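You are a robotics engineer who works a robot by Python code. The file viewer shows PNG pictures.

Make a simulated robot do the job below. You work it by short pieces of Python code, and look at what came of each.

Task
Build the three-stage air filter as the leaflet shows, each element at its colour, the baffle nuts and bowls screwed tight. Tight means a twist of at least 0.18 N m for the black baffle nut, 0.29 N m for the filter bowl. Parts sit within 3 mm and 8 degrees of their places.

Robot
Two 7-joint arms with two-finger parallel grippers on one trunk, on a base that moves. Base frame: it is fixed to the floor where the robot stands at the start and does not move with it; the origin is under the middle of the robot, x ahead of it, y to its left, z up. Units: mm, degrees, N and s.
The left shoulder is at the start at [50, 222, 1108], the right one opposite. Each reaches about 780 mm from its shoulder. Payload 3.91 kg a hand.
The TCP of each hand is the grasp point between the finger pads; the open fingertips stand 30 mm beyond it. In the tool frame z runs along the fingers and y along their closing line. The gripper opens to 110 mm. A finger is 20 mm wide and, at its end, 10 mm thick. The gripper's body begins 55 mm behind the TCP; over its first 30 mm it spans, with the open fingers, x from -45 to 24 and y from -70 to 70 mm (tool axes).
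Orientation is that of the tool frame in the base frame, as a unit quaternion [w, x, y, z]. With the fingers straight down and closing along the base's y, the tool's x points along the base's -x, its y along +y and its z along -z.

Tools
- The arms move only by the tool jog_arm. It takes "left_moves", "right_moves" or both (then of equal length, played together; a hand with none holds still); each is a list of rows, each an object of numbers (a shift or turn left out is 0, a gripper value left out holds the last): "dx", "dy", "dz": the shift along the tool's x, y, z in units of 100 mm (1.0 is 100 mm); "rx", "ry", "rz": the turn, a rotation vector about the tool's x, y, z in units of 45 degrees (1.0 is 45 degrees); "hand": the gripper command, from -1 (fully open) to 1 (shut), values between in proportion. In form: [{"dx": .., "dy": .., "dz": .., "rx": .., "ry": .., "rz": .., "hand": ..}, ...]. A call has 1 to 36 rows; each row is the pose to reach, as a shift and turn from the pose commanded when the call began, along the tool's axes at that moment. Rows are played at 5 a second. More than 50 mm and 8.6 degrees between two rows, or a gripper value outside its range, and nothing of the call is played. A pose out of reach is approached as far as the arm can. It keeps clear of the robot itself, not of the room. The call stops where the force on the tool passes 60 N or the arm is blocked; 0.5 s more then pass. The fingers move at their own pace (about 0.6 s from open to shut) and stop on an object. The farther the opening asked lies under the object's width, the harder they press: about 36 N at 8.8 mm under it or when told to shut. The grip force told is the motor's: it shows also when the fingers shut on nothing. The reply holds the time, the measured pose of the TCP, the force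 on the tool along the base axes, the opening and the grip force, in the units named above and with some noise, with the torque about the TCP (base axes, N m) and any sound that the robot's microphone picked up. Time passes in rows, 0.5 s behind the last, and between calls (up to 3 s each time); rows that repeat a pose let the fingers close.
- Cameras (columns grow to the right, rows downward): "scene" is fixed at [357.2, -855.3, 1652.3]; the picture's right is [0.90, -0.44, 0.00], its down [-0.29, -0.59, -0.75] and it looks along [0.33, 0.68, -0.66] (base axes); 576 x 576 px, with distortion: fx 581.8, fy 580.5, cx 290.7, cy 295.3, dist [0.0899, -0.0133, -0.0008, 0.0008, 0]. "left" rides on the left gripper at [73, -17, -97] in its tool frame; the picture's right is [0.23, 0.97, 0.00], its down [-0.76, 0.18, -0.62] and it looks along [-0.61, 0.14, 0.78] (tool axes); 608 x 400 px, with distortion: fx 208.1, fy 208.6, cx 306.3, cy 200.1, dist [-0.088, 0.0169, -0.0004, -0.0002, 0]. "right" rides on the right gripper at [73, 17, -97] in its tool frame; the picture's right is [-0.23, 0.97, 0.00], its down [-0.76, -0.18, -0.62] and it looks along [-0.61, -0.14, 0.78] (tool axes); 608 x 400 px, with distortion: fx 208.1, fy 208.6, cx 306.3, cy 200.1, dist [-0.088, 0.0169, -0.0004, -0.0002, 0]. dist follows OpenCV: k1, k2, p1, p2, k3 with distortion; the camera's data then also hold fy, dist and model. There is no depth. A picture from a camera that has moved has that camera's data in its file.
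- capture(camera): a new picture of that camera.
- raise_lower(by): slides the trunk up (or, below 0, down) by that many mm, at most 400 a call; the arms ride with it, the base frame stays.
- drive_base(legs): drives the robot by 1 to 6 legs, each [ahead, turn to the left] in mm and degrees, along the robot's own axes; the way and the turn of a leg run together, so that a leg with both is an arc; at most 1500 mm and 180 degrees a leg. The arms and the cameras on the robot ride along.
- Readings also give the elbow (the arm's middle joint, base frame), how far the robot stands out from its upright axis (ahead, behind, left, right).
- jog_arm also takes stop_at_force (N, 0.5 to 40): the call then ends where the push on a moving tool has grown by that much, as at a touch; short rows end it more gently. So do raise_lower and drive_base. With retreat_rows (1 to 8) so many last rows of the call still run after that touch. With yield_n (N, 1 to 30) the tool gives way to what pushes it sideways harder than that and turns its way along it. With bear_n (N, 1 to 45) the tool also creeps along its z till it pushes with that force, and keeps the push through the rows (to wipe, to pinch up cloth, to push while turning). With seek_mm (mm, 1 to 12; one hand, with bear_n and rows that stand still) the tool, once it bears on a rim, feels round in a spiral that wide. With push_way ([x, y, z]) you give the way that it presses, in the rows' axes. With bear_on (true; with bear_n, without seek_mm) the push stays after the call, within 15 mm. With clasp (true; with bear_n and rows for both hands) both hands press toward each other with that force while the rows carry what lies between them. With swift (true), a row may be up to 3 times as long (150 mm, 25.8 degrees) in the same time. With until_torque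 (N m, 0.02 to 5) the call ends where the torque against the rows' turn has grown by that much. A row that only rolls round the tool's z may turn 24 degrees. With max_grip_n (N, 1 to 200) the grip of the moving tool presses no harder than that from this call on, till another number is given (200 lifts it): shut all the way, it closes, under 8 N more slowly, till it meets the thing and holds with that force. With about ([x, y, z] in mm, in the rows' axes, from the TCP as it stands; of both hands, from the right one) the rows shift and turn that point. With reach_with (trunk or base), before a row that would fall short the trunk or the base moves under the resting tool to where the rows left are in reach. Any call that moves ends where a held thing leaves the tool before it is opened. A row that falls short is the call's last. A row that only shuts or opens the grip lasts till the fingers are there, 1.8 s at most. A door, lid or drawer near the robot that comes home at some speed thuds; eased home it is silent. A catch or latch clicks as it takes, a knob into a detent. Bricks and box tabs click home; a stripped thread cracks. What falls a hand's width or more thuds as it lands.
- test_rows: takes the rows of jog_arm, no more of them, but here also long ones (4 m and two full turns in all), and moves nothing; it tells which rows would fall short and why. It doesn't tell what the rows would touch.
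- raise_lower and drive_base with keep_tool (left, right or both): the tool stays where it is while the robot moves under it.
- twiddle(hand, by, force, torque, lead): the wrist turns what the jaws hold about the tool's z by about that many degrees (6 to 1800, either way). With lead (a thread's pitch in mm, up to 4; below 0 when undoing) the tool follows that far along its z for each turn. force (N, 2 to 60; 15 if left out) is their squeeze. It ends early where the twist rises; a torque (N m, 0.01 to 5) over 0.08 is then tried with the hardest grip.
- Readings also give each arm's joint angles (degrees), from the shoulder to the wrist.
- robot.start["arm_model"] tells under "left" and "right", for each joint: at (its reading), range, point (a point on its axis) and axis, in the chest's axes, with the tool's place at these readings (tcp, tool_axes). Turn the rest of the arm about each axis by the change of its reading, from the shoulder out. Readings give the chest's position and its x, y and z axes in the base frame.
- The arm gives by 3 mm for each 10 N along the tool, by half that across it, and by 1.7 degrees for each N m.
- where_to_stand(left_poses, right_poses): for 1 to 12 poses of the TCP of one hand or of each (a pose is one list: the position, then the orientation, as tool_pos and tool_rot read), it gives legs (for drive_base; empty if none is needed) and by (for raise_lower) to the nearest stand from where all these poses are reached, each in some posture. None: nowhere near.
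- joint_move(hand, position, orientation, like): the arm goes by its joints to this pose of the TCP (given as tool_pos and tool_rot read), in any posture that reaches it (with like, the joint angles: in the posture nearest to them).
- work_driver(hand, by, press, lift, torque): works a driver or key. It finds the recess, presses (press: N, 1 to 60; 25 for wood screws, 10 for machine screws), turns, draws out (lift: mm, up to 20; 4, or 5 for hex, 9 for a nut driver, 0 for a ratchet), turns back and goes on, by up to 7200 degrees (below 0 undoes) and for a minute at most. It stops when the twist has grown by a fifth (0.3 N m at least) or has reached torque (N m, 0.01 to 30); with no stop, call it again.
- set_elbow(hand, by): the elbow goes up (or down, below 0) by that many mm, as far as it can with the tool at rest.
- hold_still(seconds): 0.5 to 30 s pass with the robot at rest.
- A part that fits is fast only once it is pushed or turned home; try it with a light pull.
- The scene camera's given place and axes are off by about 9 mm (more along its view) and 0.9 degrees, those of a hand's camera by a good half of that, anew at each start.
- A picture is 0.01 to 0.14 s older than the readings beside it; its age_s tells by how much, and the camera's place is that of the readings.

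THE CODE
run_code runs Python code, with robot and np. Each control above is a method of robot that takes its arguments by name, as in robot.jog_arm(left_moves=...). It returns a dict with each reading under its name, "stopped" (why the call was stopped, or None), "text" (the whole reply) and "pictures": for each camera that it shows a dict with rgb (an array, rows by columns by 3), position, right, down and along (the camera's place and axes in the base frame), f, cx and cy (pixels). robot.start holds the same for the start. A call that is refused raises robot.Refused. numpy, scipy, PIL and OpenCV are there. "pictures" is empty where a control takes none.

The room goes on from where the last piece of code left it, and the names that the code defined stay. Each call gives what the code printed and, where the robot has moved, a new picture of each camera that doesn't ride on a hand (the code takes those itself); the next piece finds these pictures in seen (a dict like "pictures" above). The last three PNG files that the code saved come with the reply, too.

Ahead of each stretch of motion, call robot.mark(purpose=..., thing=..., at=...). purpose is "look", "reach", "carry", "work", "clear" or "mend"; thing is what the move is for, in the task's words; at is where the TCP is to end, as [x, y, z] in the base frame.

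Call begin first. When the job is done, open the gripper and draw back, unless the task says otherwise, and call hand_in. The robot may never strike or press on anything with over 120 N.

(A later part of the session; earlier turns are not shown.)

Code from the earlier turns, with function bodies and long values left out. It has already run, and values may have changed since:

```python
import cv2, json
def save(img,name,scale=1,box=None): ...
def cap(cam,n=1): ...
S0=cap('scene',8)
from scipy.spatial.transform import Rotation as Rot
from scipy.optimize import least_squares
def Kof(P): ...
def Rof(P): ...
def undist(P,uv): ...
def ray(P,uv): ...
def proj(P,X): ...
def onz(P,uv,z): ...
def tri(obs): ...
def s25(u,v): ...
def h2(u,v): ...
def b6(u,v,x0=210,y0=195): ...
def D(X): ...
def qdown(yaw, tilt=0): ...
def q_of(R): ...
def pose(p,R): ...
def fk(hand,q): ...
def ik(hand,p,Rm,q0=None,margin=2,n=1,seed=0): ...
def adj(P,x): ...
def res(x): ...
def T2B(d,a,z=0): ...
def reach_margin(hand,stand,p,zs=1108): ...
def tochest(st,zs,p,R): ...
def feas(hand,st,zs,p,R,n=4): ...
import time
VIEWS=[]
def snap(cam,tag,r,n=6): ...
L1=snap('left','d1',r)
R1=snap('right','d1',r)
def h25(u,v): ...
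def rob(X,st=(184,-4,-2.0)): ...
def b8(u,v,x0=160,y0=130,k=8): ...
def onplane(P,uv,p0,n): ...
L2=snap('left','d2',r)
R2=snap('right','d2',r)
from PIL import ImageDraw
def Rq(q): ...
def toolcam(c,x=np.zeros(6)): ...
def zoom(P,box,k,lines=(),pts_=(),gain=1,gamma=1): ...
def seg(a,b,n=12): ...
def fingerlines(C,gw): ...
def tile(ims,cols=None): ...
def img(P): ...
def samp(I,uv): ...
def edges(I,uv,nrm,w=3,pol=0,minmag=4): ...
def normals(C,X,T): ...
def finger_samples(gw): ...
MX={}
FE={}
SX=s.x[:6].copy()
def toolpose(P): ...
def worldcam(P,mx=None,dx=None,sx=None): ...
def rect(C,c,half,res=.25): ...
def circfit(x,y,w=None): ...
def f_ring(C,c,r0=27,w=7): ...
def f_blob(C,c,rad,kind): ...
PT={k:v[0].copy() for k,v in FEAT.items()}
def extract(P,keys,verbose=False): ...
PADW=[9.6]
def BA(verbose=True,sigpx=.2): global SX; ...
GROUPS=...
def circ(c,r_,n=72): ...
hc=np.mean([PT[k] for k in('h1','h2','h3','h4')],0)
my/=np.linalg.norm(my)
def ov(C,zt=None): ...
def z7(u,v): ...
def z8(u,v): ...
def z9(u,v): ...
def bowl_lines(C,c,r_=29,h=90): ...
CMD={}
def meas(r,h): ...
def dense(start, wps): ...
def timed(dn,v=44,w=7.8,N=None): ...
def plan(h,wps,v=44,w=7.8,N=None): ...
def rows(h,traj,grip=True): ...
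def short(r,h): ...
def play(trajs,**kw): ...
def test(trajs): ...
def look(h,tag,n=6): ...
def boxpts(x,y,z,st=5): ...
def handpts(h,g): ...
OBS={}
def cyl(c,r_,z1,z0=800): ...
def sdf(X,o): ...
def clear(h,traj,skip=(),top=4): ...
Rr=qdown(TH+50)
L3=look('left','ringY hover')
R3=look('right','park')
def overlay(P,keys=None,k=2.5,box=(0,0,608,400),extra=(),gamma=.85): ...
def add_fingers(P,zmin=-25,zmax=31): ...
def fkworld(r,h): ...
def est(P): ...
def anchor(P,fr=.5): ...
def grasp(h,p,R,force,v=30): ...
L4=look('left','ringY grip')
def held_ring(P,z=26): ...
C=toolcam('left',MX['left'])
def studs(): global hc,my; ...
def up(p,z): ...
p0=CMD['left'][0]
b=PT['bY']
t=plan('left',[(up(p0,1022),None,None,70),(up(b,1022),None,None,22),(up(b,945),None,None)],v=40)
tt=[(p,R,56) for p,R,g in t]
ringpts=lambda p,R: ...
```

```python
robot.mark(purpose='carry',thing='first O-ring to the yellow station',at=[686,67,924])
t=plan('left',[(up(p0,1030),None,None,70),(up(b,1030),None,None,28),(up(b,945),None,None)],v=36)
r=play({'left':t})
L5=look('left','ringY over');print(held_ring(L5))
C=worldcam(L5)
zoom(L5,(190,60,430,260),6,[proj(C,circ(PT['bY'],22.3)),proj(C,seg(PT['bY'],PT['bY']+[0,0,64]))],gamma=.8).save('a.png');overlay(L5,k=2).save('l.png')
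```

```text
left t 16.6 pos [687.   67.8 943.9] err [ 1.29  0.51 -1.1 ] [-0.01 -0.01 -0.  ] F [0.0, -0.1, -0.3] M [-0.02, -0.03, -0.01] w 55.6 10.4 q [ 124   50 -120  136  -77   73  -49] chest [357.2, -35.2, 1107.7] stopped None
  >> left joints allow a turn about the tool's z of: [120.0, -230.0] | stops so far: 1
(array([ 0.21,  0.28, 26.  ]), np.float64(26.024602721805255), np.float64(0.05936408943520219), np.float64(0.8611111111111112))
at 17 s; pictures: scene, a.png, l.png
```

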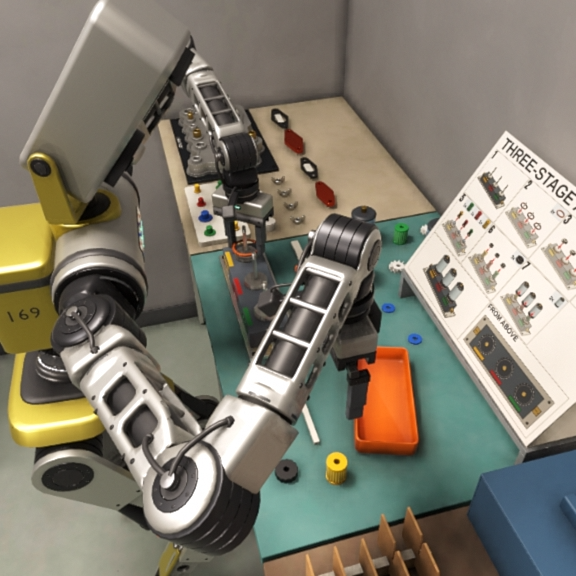

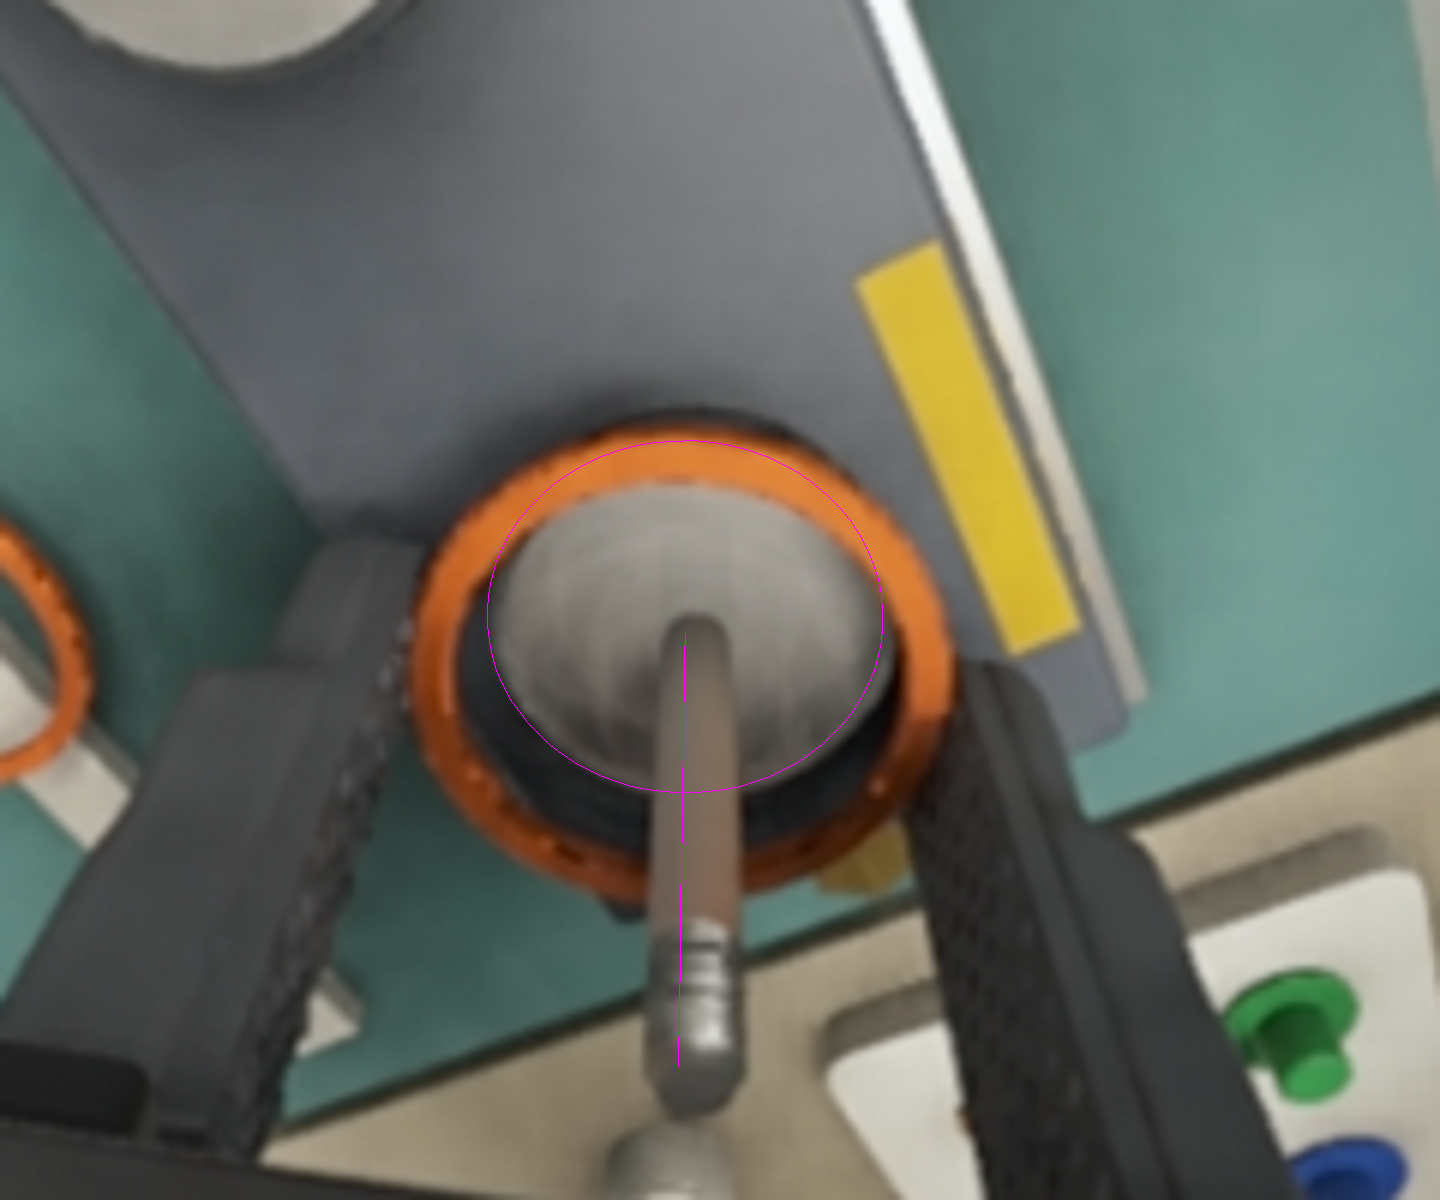

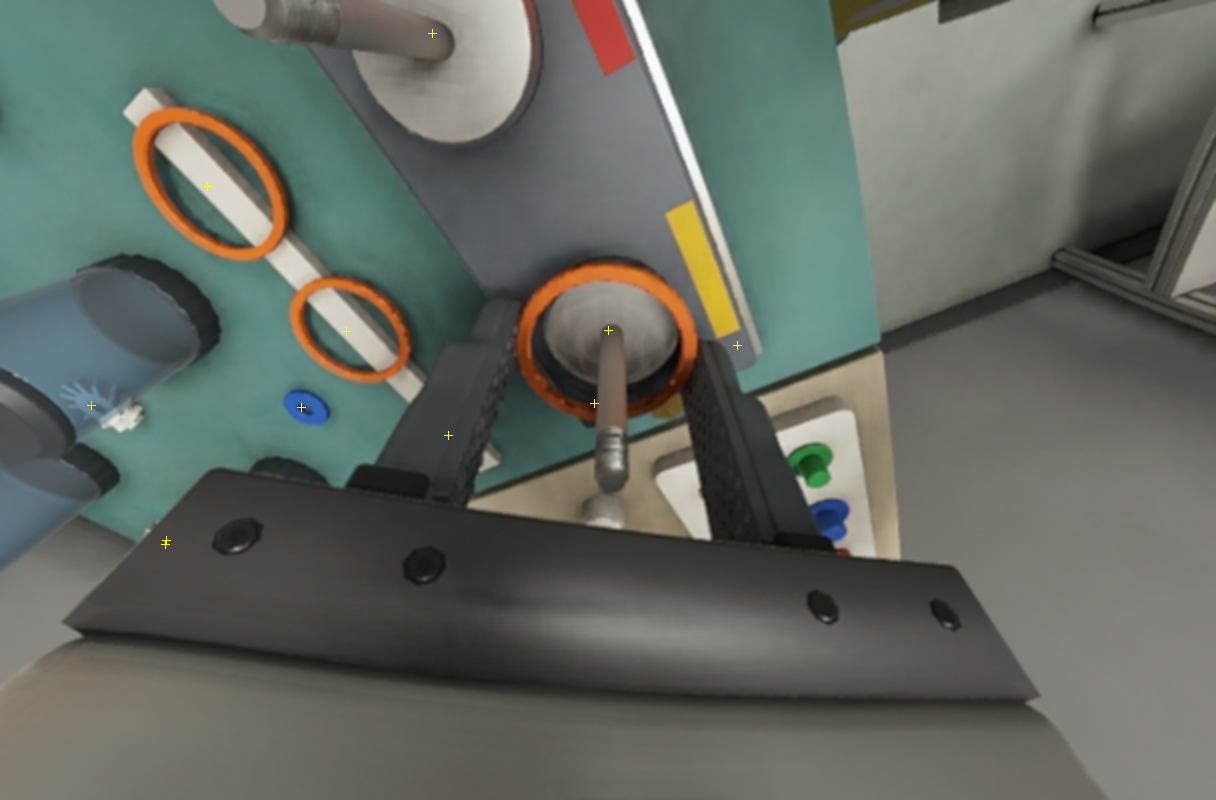

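```python
# manifold model: cx,cy,ang,ztop,label inner d,label half,boss z,boss r,stud r,pitch
MM=np.array([hc[0],hc[1],np.degrees(np.arctan2(-my[0],my[1])),894.6,-32,25,905.9,22.3,3.75,90])
def mframe(m):
    a=np.radians(m[2]);return np.array([m[0],m[1],0]),np.array([np.cos(a),np.sin(a),0]),np.array([-np.sin(a),np.cos(a),0])
def station(k,m=None):
    m=MM if m is None else m;o,u,v=mframe(m);return o+{'Y':1,'R':0,'G':-1}[k]*m[9]*v
EZ=np.array([0,0,1.])
def esamples(spec,m,cam):
    # spec rows: kind(0 label long,1 label short,2 boss,3 stud), station index, t, side
    o,u,v=mframe(m);kind,si,t,sd=spec.T;c=o+si[:,None]*m[9]*v;X=np.zeros((len(t),3));T=X.copy()
    a=kind==0;X[a]=c[a]+m[4]*u+t[a,None]*v+m[3]*EZ;T[a]=v
    a=kind==1;X[a]=c[a]+t[a,None]*u+sd[a,None]*m[5]*v+m[3]*EZ;T[a]=u
    a=kind==2;X[a]=c[a]+m[7]*np.c_[np.cos(t[a]),np.sin(t[a]),0*t[a]]+m[6]*EZ;T[a]=np.c_[-np.sin(t[a]),np.cos(t[a]),0*t[a]]
    a=kind==3;d=(np.asarray(cam)-c[a])[:,:2];L=np.linalg.norm(d,axis=1);ph=np.arctan2(d[:,1],d[:,0])+sd[a]*np.arccos(np.clip(m[8]/L,-1,1))
    X[a]=c[a]+m[8]*np.c_[np.cos(ph),np.sin(ph),0*ph]+t[a,None]*EZ;T[a]=EZ
    return X,T
def mspec(labels='YRG',boss='YRG',stud='YRG',zlo=912):
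    S=[]
    for k,si in zip('YRG',(1,0,-1)):
        if k in labels:
            S+=[(0,si,t,0) for t in np.linspace(-21,21,10)]+[(1,si,t,sd) for t in np.linspace(-38,-34.5,4) for sd in(-1,1)]
        if k in boss:S+=[(2,si,t,0) for t in np.radians(np.arange(0,360,12))]
        if k in stud:S+=[(3,si,t,sd) for t in np.arange(zlo,966,4.) for sd in(-1,1)]
    return np.array(S,float)
def hull_mask(C,X,shape,M=None,grow=0):
    M=np.zeros(shape,np.uint8) if M is None else M
    v=(X-C['position']);ok=v@C['along']/np.linalg.norm(v,axis=1)>.42
    if ok.sum()>2:cv2.fillConvexPoly(M,cv2.convexHull(np.round(proj(C,X[ok])).astype(np.int32)),1)
    return M
def gmask(P,held=None):
    if P['cam']=='scene':return np.zeros(P['rgb'].shape[:2],np.uint8)
    C=toolcam(P['cam'],MX[P['cam']]);M=np.zeros((400,608),np.uint8);g=P['gw']
    for sg in(-1,1):
        hull_mask(C,boxpts((-10,10),(sg*g/2,sg*(g/2+10)),(-50,30)),None,M);hull_mask(C,boxpts((-10,10),(sg*g/2,sg*(g/2+17)),(-55,5)),None,M)
    poly={'left':[(30,312),(105,233),(475,281),(520,348),(608,400),(0,400),(0,330)],'right':[(128,315),(160,258),(463,221),(502,277),(608,400),(60,400)]}[P['cam']]
    cv2.fillPoly(M,[np.array(poly,np.int32)],1)
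    if held=='ring':
        for th in np.radians(np.arange(0,360,10)):
            hull_mask(C,np.array([[rr*np.cos(th+d),rr*np.sin(th+d),z] for rr in(23.5,28.5) for z in(24,28.3) for d in(0,.18)]),None,M)
    elif held is not None:hull_mask(C,held,None,M)
    return cv2.dilate(M,np.ones((7,7),np.uint8))
def eextract(P,spec,held=None,w=3,occ=()):
    C=worldcam(P);X,T=esamples(spec,MM,C['position']);v=X-C['position'];ok=v@C['along']/np.linalg.norm(v,axis=1)>.45
    a,n=normals(C,X,T);H,Wd=P['rgb'].shape[:2];ok&=(a[:,0]>5)&(a[:,0]<Wd-6)&(a[:,1]>5)&(a[:,1]<H-6)
    M=gmask(P,held);ai=np.clip(np.round(a).astype(int),0,[Wd-1,H-1]);ok&=M[ai[:,1],ai[:,0]]==0
    M2=np.zeros((H,Wd),np.uint8)
    for k in'YRG':hull_mask(C,np.vstack([circ(station(k)+[0,0,z],4.5,12) for z in(906,971)]),None,M2)
    M2=cv2.dilate(M2,np.ones((5,5),np.uint8));ok&=(spec[:,0]==3)|(M2[ai[:,1],ai[:,0]]==0)
    M3=np.zeros((H,Wd),np.uint8)
    for Xo in occ:hull_mask(C,Xo,None,M3)
    ok&=cv2.dilate(M3,np.ones((5,5),np.uint8))[ai[:,1],ai[:,0]]==0
    spec,a,n=spec[ok],a[ok],n[ok];I=img(P);e=a.copy();good=np.zeros(len(a),bool);lab=spec[:,0]<2
    if lab.any():e[lab],good[lab],_=edges(I,a[lab],n[lab],w=w,minmag=10)
    if (~lab).any():e[~lab],good[~lab],_=edges(I,a[~lab],n[~lab],w=w,minmag=7)
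    P['eo']=(spec[good],e[good],n[good])
def eres(P,C,m):
    spec,e,n=P['eo'];X,_=esamples(spec,m,C['position']);return((proj(C,X)-e)*n).sum(1)
SDX=np.array([.7,.7,.7,.08,.08,.08])
def localize(P,keys=(),spec=None,held=None,occ=(),verbose=True):
    for w in(3.5,2,1.5):
        P['obs']={};extract(P,keys)
        if spec is not None:eextract(P,spec,held,w,occ)
        def f(dx):
            C=worldcam(P,dx=dx);out=[dx/SDX/[1.5,1.5,1.5,1,1,1]]
            if P['obs']:
                Xs=np.array([PT[k] for k in P['obs']]);sg=np.hypot(.2,.2*C['f']/np.linalg.norm(Xs-C['position'],axis=1))
                out.append(((proj(C,Xs)-np.array(list(P['obs'].values())))/sg[:,None]).ravel())
            if spec is not None:out.append(eres(P,C,MM)/.7)
            return np.concatenate(out)
        so=least_squares(f,P['dx'],loss='soft_l1');P['dx']=so.x
    if verbose:
        sd=np.sqrt(np.diag(np.linalg.inv(so.jac.T@so.jac)));print('loc',P['tag'],P['dx'],'sd',sd[:3],'pts',so.fun[6:6+2*len(P['obs'])].round(1))
        if spec is not None:
            rr=eres(P,worldcam(P),MM);print('   edges',[(int((P['eo'][0][:,0]==k).sum()),round(float(np.median(np.abs(rr[P['eo'][0][:,0]==k]))),2)) for k in range(4) if (P['eo'][0][:,0]==k).any()])
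def BA(verbose=True,sigpx=.2):
    global SX,MM
    V=[P for P in VIEWS if (P.get('obs') or 'eo' in P) and not P.get('skip')];keys=[k for k in PT if any(k in P.get('obs',{}) for P in V+[S0])]
    n0=29;n1=n0+6*len(V);M0=MM.copy()
    def unpack(x):return x[:6],{'left':x[6:12],'right':x[12:18]},x[18],x[19:29],x[n0:n1].reshape(-1,6),dict(zip(keys,x[n1:].reshape(-1,3)))
    def rs(x,split=False):
        sx,mx,pw,mm,dx,X=unpack(x);out=[]
        for i,P in enumerate([S0]+V):
            C=worldcam(P,sx=sx) if i==0 else worldcam(P,mx[P['cam']],dx[i-1]);ks=list(P.get('obs',{}));o=[np.zeros(0)]
            if ks:
                Xs=np.array([X[k] for k in ks]);sg=np.hypot(sigpx,.15*C['f']/np.linalg.norm(Xs-C['position'],axis=1))
                o.append(((proj(C,Xs)-np.array([P['obs'][k] for k in ks]))/sg[:,None]).ravel())
            if 'eo' in P:o.append(eres(P,C,mm)/.7)
            out.append(np.concatenate(o))
        if split:return out
        for c in('left','right'):
            Xf,e,n=FE[c];Xf=Xf.copy();m=np.abs(Xf[:,0])==10;Xf[m,0]*=pw/10
            out.append(((proj(toolcam(c,mx[c]),Xf)-e)*n).sum(1)/1.5)
        out+=[sx/[8,8,8,.7,.7,.7],mx['left']/[6,6,6,.5,.5,.5],mx['right']/[6,6,6,.5,.5,.5],(dx/SDX).ravel(),(mm-M0)/5]
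        for grp in GROUPS:
            g=[k for k in grp if k in X];z=np.array([X[k][2] for k in g])
            if len(g)>1:out.append((z-z.mean())/.15)
        return np.concatenate(out)
    x0=np.r_[SX,MX['left'],MX['right'],PADW[0],MM,np.concatenate([P['dx'] for P in V]),np.concatenate([PT[k] for k in keys])]
    so=least_squares(rs,x0,loss='soft_l1',x_scale='jac',max_nfev=12);sx,mx,pw,mm,dx,X=unpack(so.x)
    SX=sx;MX.update(mx);PADW[0]=pw;MM=mm.copy()
    for P,d in zip(V,dx):P['dx']=d
    PT.update(X);sd=np.sqrt(np.diag(np.linalg.inv(so.jac.T@so.jac)))
    for k in'YRG':PT['b'+k]=station(k)+[0,0,MM[6]]
    print('left',mx['left'],sd[6:12],'\nright',mx['right'],sd[12:18],'pad %.2f'%pw,'\nmani',MM,sd[19:29])
    if verbose:
        for P,o in zip([S0]+V,rs(so.x,True)):print(P['tag'],P['cam'],P.get('dx'),'med %.2f'%np.median(np.abs(o)),[k for k,e in zip(P.get('obs',{}),np.abs(o[:2*len(P.get('obs',{}))].reshape(-1,2)).max(1)) if e>2.5])
        print(' | '.join('%s %s'%(k,PT[k]) for k in keys))
def edgeview(P,box=(0,0,608,400),k=2,gamma=.8,extra=()):
    C=worldcam(P);im=zoom(P,box,k,[proj(C,e) for e in extra],gamma=gamma);d=ImageDraw.Draw(im);f=lambda uv:((uv[0]-box[0]+.5)*k-.5,(uv[1]-box[1]+.5)*k-.5)
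    if 'eo' in P:
        for (u,rr) in zip(P['eo'][1],eres(P,C,MM)):
            x,y=f(u);d.ellipse([x-1.5,y-1.5,x+1.5,y+1.5],fill=(0,255,0) if abs(rr)<.6 else(255,0,0))
    for kk in P.get('obs',{}):
        x,y=f(proj(C,PT[kk]));d.line([(x-4,y),(x+4,y)],fill=(255,255,0));d.line([(x,y-4),(x,y+4)],fill=(255,255,0))
    return im
t0=time.time()
localize(L5,['ringR','ringG','w1'],mspec(boss='YR'),'ring')
for P in(L2,R2,L1,R1):eextract(P,mspec(stud=''),w=1.5)
eextract(S0,mspec(stud=''),w=1.5);eextract(L3,mspec(stud=''),w=2.5);eextract(R3,mspec(stud='G'),w=2)
BA();localize(L5,['ringR','ringG','w1'],mspec(boss='YR'),'ring');print(time.time()-t0)
edgeview(L5,(100,0,460,270),4).save('a.png');print(est(L5)[0],CMD['left'][0],station('Y'))
```

```text
loc ringY over [ 0.02 -1.72  0.76 -0.01 -0.02 -0.07] sd [0.11 0.1  0.27] pts [-0.3 -0.4  0.  -0.5 -0.4  0.1]
   edges [(6, 0.09), (9, 0.21), (19, 0.25)]
left [-4.57  3.07 10.52 -0.15  0.14  0.04] [0.15 0.19 0.32 0.06 0.07 0.08] 
right [ 2.04  0.14 -0.61  0.15 -0.43 -0.74] [0.2  0.22 0.4  0.07 0.09 0.08] pad 9.53 
mani [669.26 -21.04 -10.44 895.29 -31.69  25.14 905.71  22.05   3.82  90.03] [0.36 0.43 0.1  0.74 0.3  0.13 0.61 0.08 0.08 0.17]
s0 scene None med 0.16 []
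start left [-0.2   0.63  0.23  0.03  0.    0.06] med 0.22 []
start right [ 0.06 -0.29  0.14 -0.03 -0.02 -0.03] med 0.42 []
d1 left [-0.09  0.33  0.9   0.02  0.01 -0.  ] med 0.16 []
d1 right [ 0.04  0.57 -0.09  0.01  0.02  0.03] med 0.18 []
d2 left [-0.18 -0.01  0.18  0.   -0.    0.01] med 0.10 []
d2 right [ 0.26  0.66 -0.21 -0.01  0.01  0.03] med 0.16 []
ringY hover left [-0.3  -0.77 -1.61 -0.02 -0.01 -0.  ] med 0.15 []
park right [ 0.57  0.28  0.18  0.02 -0.02  0.  ] med 0.23 []
ringY grip left [ 0.01 -0.96 -0.95 -0.   -0.   -0.03] med 0.14 []
ringY over left [-0.09 -1.45  0.28 -0.01 -0.03 -0.06] med 0.17 []
ringY [816.27  85.45 857.57] | ringR [802.08  10.32 857.56] | ringG [788.54 -63.44 857.57] | w1 [877.41  20.04 850.12] | w2 [ 892.59 -162.26  850.11] | w3 [ 889.69 -256.69  850.12] | sw1 [ 764.21 -161.5   855.6 ] | sw2 [979.8  -64.9  855.62] | sw3 [1114.79   14.79  855.61] | red [ 596.13 -247.77  886.85] | yel [ 618.34 -439.48  886.86] | green [1037.8    16.27  886.86] | nutA [ 553.47 -401.44  858.4 ] | nutB [ 556.54 -300.4   858.5 ] | nutC [ 835.03 -150.37  858.46] | h1 [ 602.92 -161.29  856.06] | h2 [ 681.45 -175.77  856.12] | h3 [657.31 133.78 856.13] | h4 [735.81 119.19 856.12]
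loc ringY over [-0.04 -1.48  0.39  0.02 -0.01 -0.06] sd [0.08 0.08 0.22] pts [-0.2 -0.1 -0.1 -0.2 -0.2  0.1]
   edges [(10, 0.2), (6, 0.09), (22, 0.2), (24, 0.22)]
8.88397741317749
[686.68  66.03 944.67] [685.71  67.29 945.  ] [685.57  67.5    0.  ]
at 17 s; pictures: a.png
```

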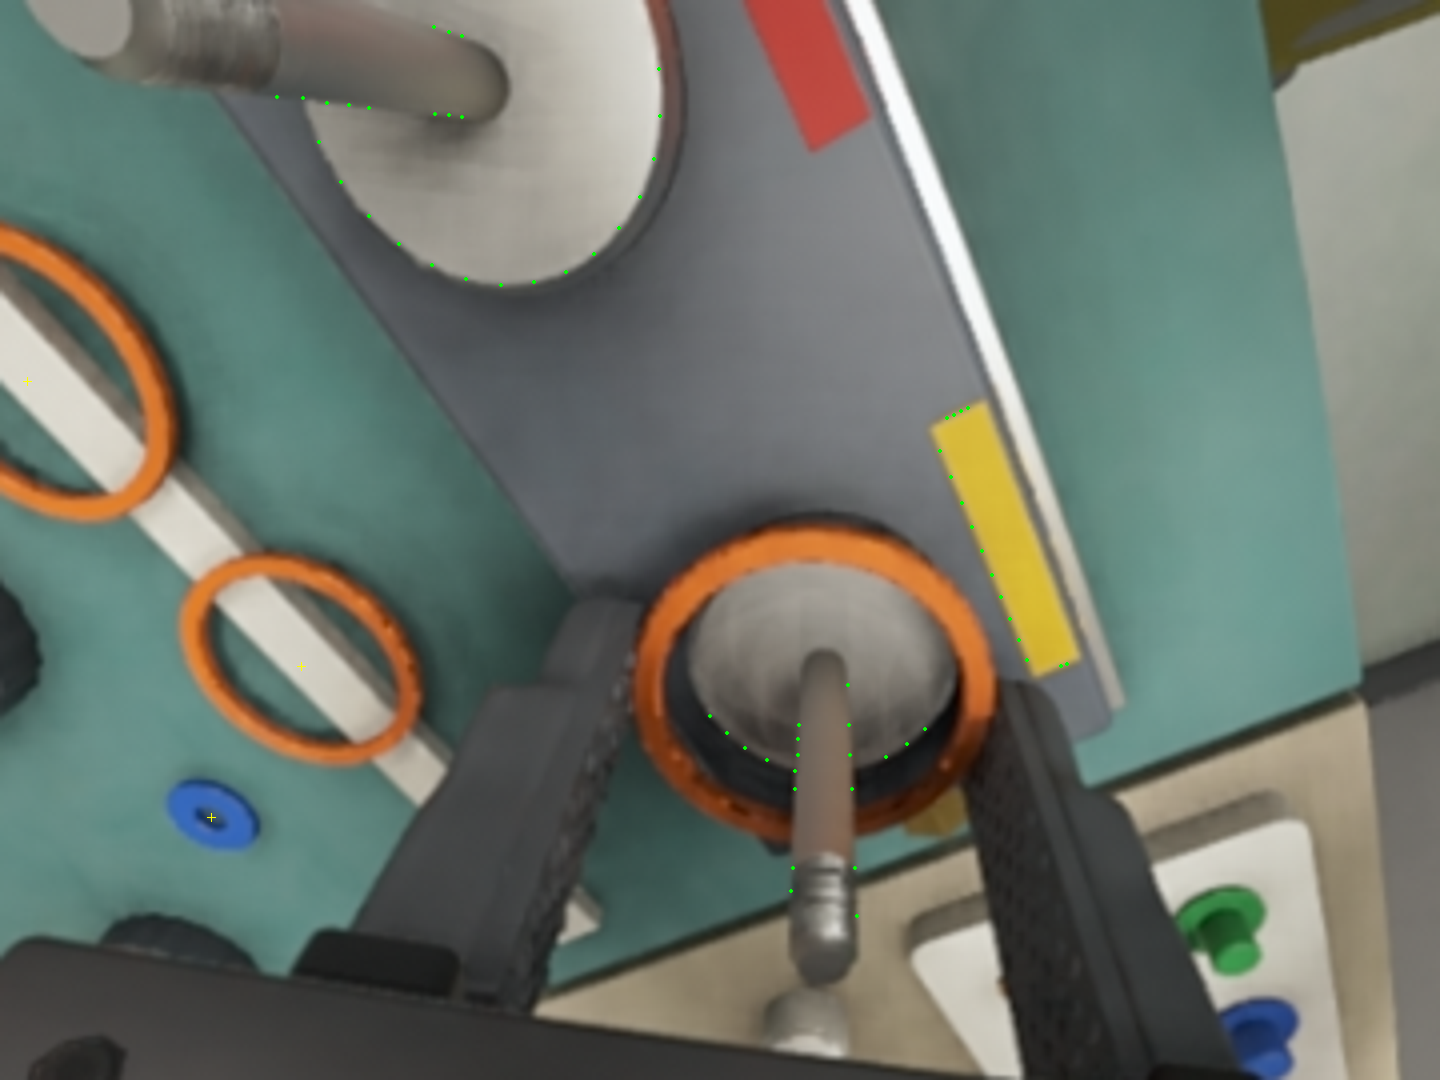

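```python
anchor(L5)
def place_xy(k,R,off): return station(k)-R.apply([off[0],off[1],0])*[1,1,0]
b=place_xy('Y',Rr,(.2,.28))
t=plan('left',[(up(b,939),Rr,None,2),(up(b,925.3),None,None)],v=4)
r=play({'left':t},stop_at_force=5)
L6=look('left','ringY down');print(held_ring(L6));localize(L6,['ringR','ringG'],mspec(boss='R'),'ring');print(est(L6)[0])
edgeview(L6,(100,0,460,270),4).save('a.png')
```

```text
anchor [ 0.97 -1.26 -0.33] [-0.03 -0.08 -0.05]
left t 18.8 pos [686.1  68.7 928.6] err [0.2  1.29 3.3 ] [ 0.04 -0.11 -0.03] F [0.1, 0.3, -0.2] M [0.02, 0.02, 0.02] w 55.6 10.8 q [ 122   50 -122  137  -81   71  -48] chest [357.2, -35.2, 1107.7] stopped stopped in row 8 (left hand): the force on the tool changed by as much as was asked; the commanded pose now lies on the row's line, as far along as the tool got
  >> left joints allow a turn about the tool's z of: [120.0, -220.0] | stops so far: 1 | stopped in row 8 (left hand): the force on the tool changed by as much as was asked; the commanded pose now lies on the row's line, as far along as the tool got
(array([-0.55,  0.39, 26.  ]), np.float64(26.547407837814163), np.float64(0.10863106440998213), np.float64(0.9027777777777778))
loc ringY down [-0.61 -1.2  -0.89  0.05  0.03 -0.01] sd [0.07 0.07 0.33] pts [ 0.2 -0.5  0.1  0. ]
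   edges [(8, 0.17), (4, 0.14), (15, 0.25), (22, 0.2)]
[685.48  68.17 927.8 ]
at 19 s; pictures: scene, a.png
```

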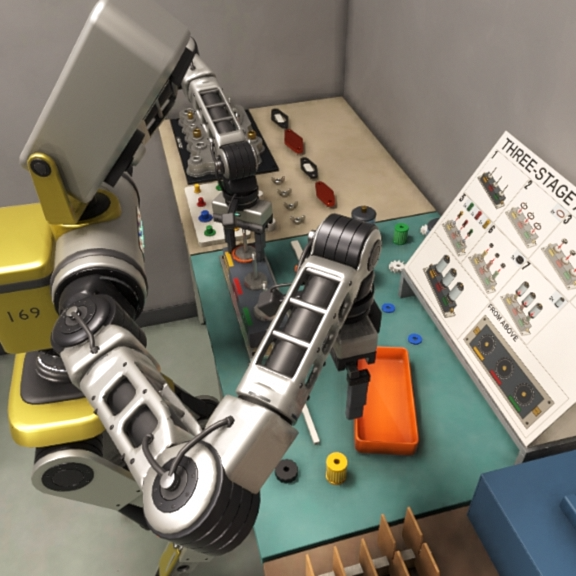

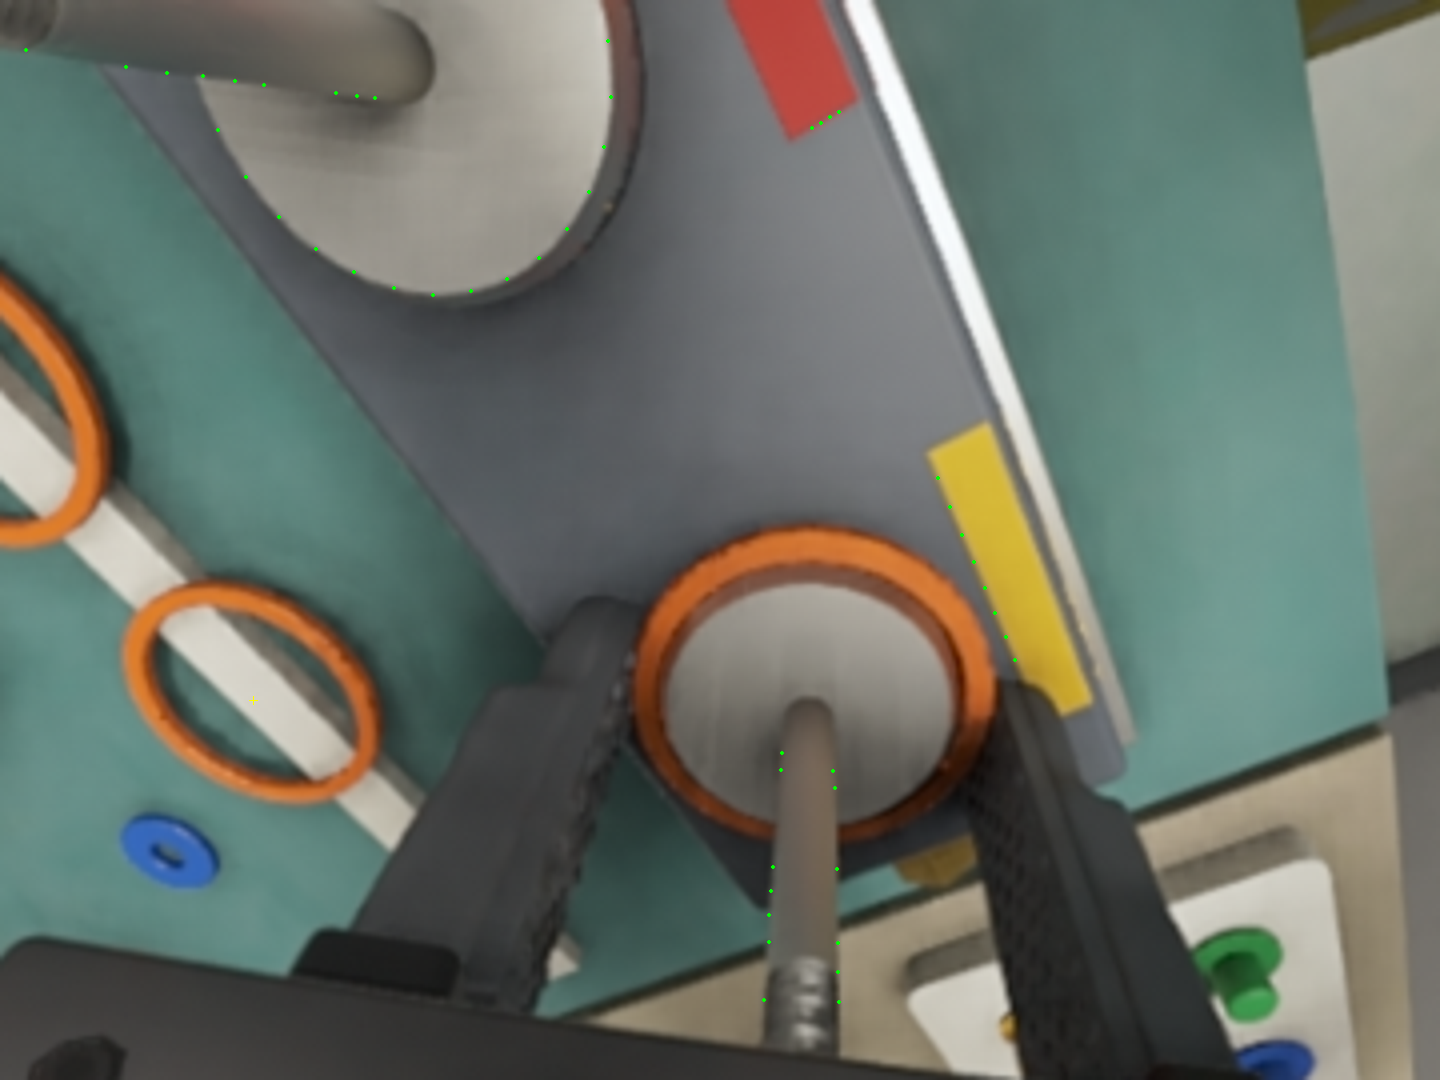

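```python
print([round(x[0][2],1) for x in t])
CMD['left']=(est(L6)[0],Rr)
robot.mark(purpose='work',thing='press the first O-ring home',at=[686,67,925])
t=plan('left',[(up(b,925.0),Rr,None)],v=1.5)
r=play({'left':t},stop_at_force=14)
L7=look('left','ringY down2');print(held_ring(L7));localize(L7,['ringR','ringG'],mspec(boss='YR'),'ring');print(est(L7)[0])
tile([zoom(P,(240,115,370,230),6,gamma=.8) for P in(L6,L7)]).save('a.png')
```

```text
[np.float64(943.4), np.float64(940.9), np.float64(937.3), np.float64(933.6), np.float64(930.0), np.float64(927.3), np.float64(925.8), np.float64(925.3)]
left t 19.9 pos [686.1  68.6 928.5] err [0.2  1.19 3.5 ] [-0.11 -0.04 -0.14] F [-2.3, 2.2, 8.8] M [0.06, 0.15, -0.03] w 55.6 10.8 q [ 122   50 -122  137  -81   71  -48] chest [357.5, -35.2, 1108.8] stopped None
  >> left joints allow a turn about the tool's z of: [120.0, -220.0] | stops so far: 1
(array([-0.55,  0.35, 26.  ]), np.float64(26.57132251452305), np.float64(0.06297719546400571), np.float64(0.9027777777777778))
loc ringY down2 [-0.56 -1.03 -1.15  0.07  0.02  0.04] sd [0.08 0.07 0.29] pts [ 0.2 -0.   0.3  0.1]
   edges [(6, 0.23), (8, 0.17), (15, 0.26), (18, 0.29)]
[685.59  68.12 927.39]
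at 20 s; pictures: scene, a.png
```

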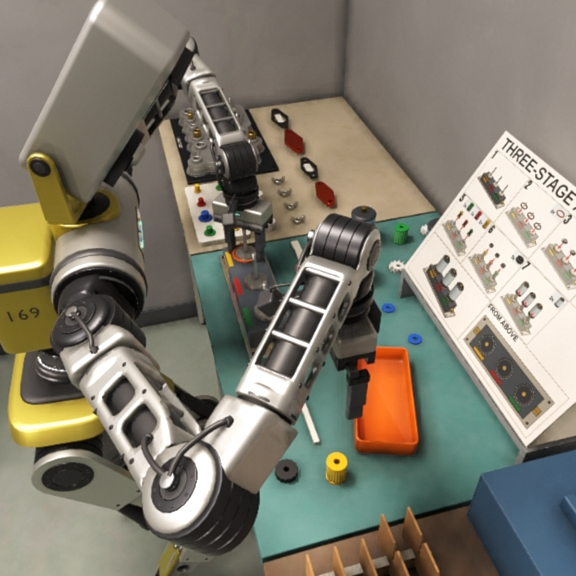

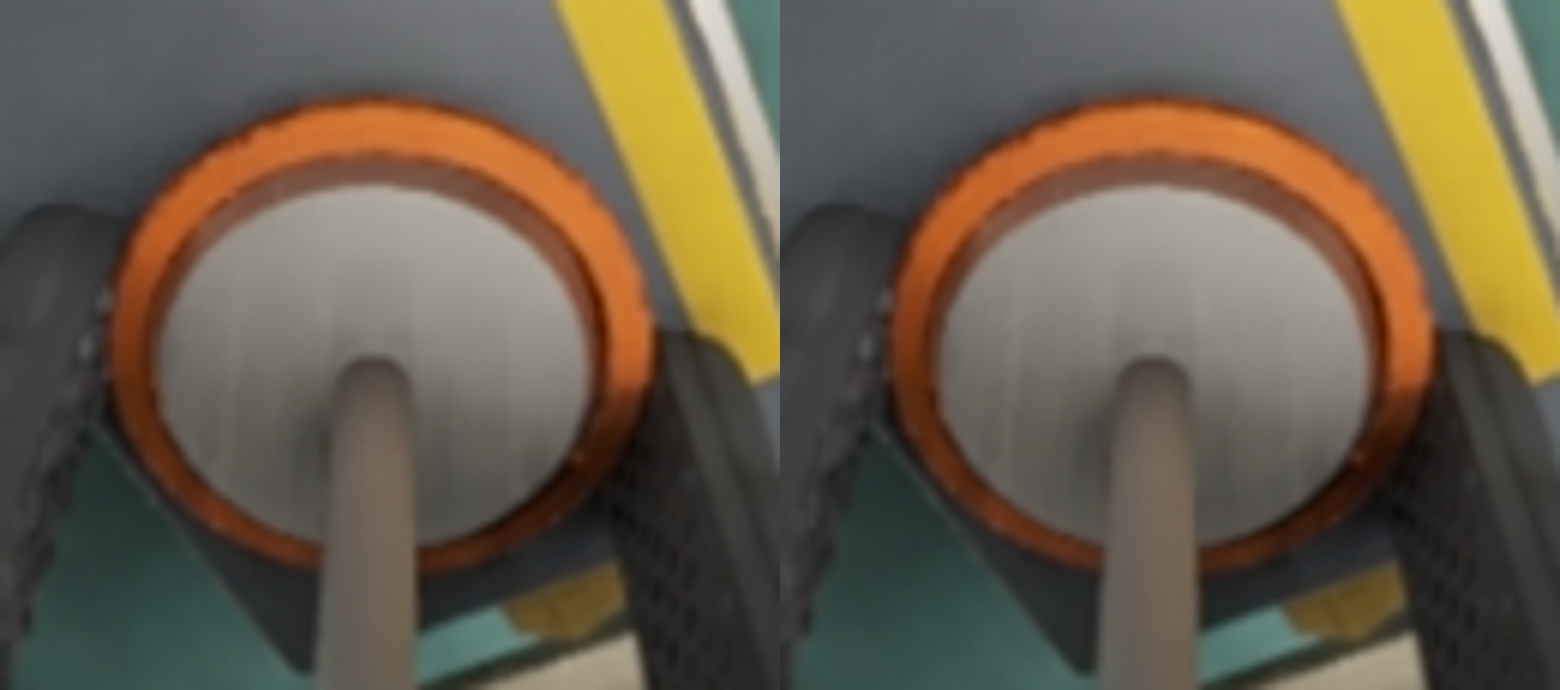

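```python
def prof(P,k,box,kk,zs=((905.7,22.05),(894.3,23.3))):
    C=worldcam(P);return tile([zoom(P,box,kk,gamma=.65),zoom(P,box,kk,[proj(C,circ(up(station(k),z),r_)) for z,r_ in zs],gamma=.65)])
prof(L4,'Y',(540,0,608,66),11).save('a.png')
prof(L3,'Y',(440,0,530,70),8).save('b.png')
prof(R3,'G',(520,0,608,75),8).save('c.png')
```

```text
at 20 s; pictures: a.png, b.png, c.png
```

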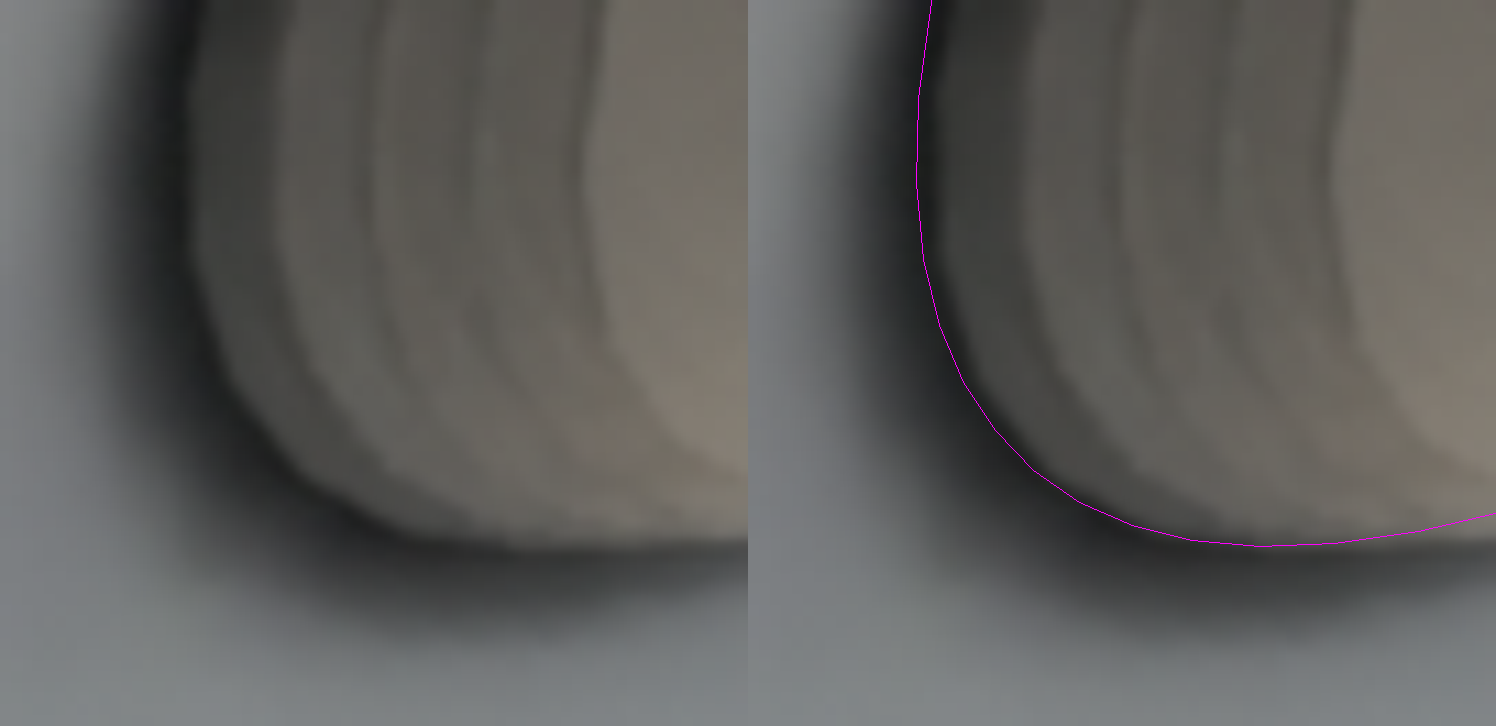

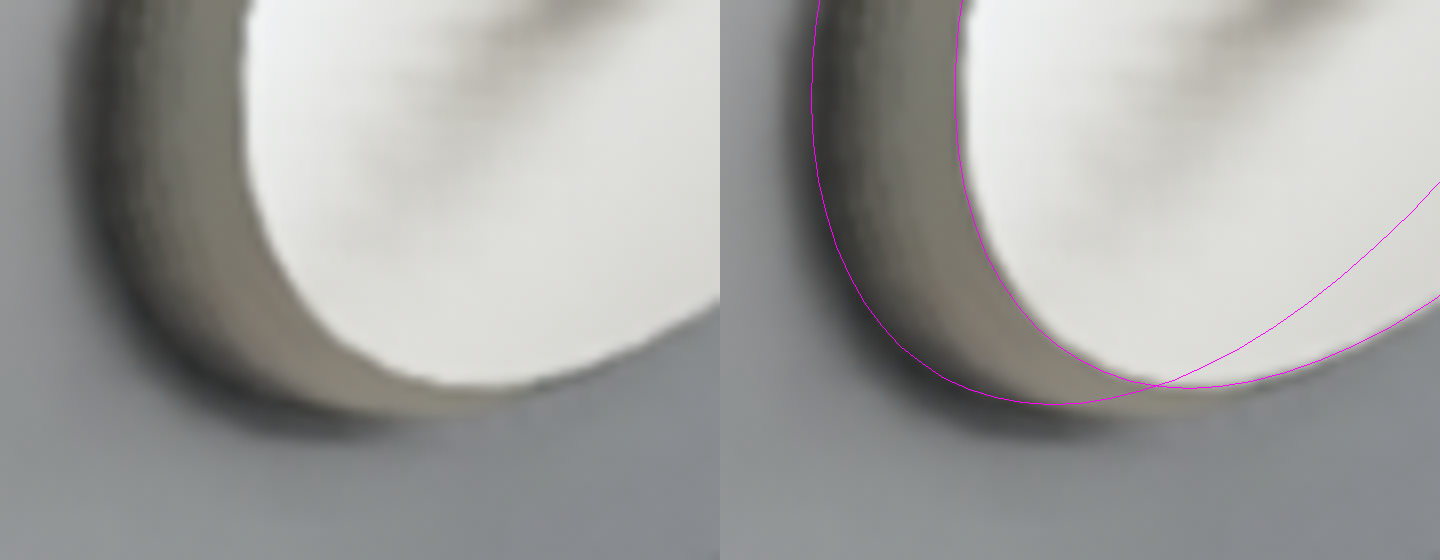

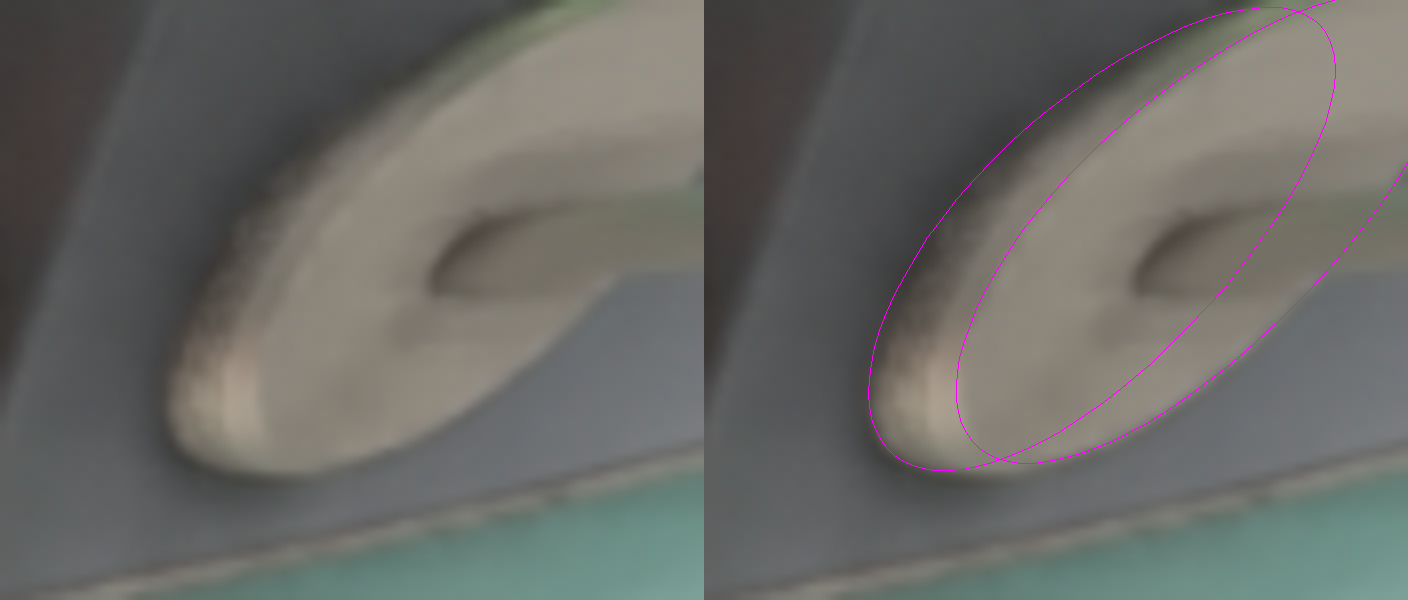

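```python
robot.mark(purpose='clear',thing='first O-ring',at=[686,67,928])
p,R=CMD['left'];p=p+[0,0,1.0]
r=play({'left':[(p,R,63.),(p,R,63.)]})
L8=look('left','ringY open');localize(L8,['ringR','ringG'],mspec(boss='YR'),'ring');print(est(L8)[0])
tile([zoom(P,(240,115,370,230),6,gamma=.8) for P in(L7,L8)]).save('a.png')
def ring_z(P,k):
    # height of a ring that lies round boss k, from its outer near edge
    C=worldcam(P);c=station(k);d=C['position']-c;a0=np.arctan2(d[1],d[0]);out=[]
    th=a0+np.radians(np.arange(-40,41,8));t=np.arange(18,34,.1)
    X=np.stack([c[0]+np.cos(th)[:,None]*t,c[1]+np.sin(th)[:,None]*t,np.full((len(th),len(t)),897.)],-1)
    S=samp(img(P),proj(C,X.reshape(-1,3)).reshape(len(th),-1,2));o=S[...,0]-S[...,2];ww=np.clip(o-.6*o.max(1)[:,None],0,None);ri=(ww@t)/ww.sum(1)
    Xr=np.c_[c[0]+np.cos(th)*ri,c[1]+np.sin(th)*ri,np.full(len(th),897.)];dd=Xr-C['position']
    zz=np.arange(888,912,.05);return np.array([zz[np.argmin(np.abs(np.linalg.norm((C['position']+np.outer((zz-C['position'][2])/v[2],v)-c)[:,:2],axis=1)-26.03))] for v in dd])
print(ring_z(L7,'Y'),ring_z(L8,'Y'))
```

```text
left t 20.9 pos [686.2  68.5 928.5] err [0.3  1.09 2.5 ] [ 0.04 -0.11 -0.14] F [0.1, 0.0, 5.5] M [0.06, 0.12, 0.02] w 63.8 0.1 q [ 122   50 -122  137  -81   71  -48] chest [357.8, -35.3, 1108.8] stopped None
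  >> left joints allow a turn about the tool's z of: [120.0, -220.0] | stops so far: 1
loc ringY open [-0.62 -1.08 -1.01  0.06  0.05  0.03] sd [0.08 0.07 0.32] pts [ 0.2 -0.3  0.2  0.1]
   edges [(8, 0.24), (6, 0.11), (14, 0.24), (19, 0.25)]
[685.61  68.   927.59]
[901.55 901.85 901.85 902.25 902.5  902.4  902.7  902.65 903.15 903.65 903.85] [898.15 898.   898.25 898.4  898.85 899.   899.05 899.15 899.   899.35 899.7 ]
at 21 s; pictures: scene, a.png
```

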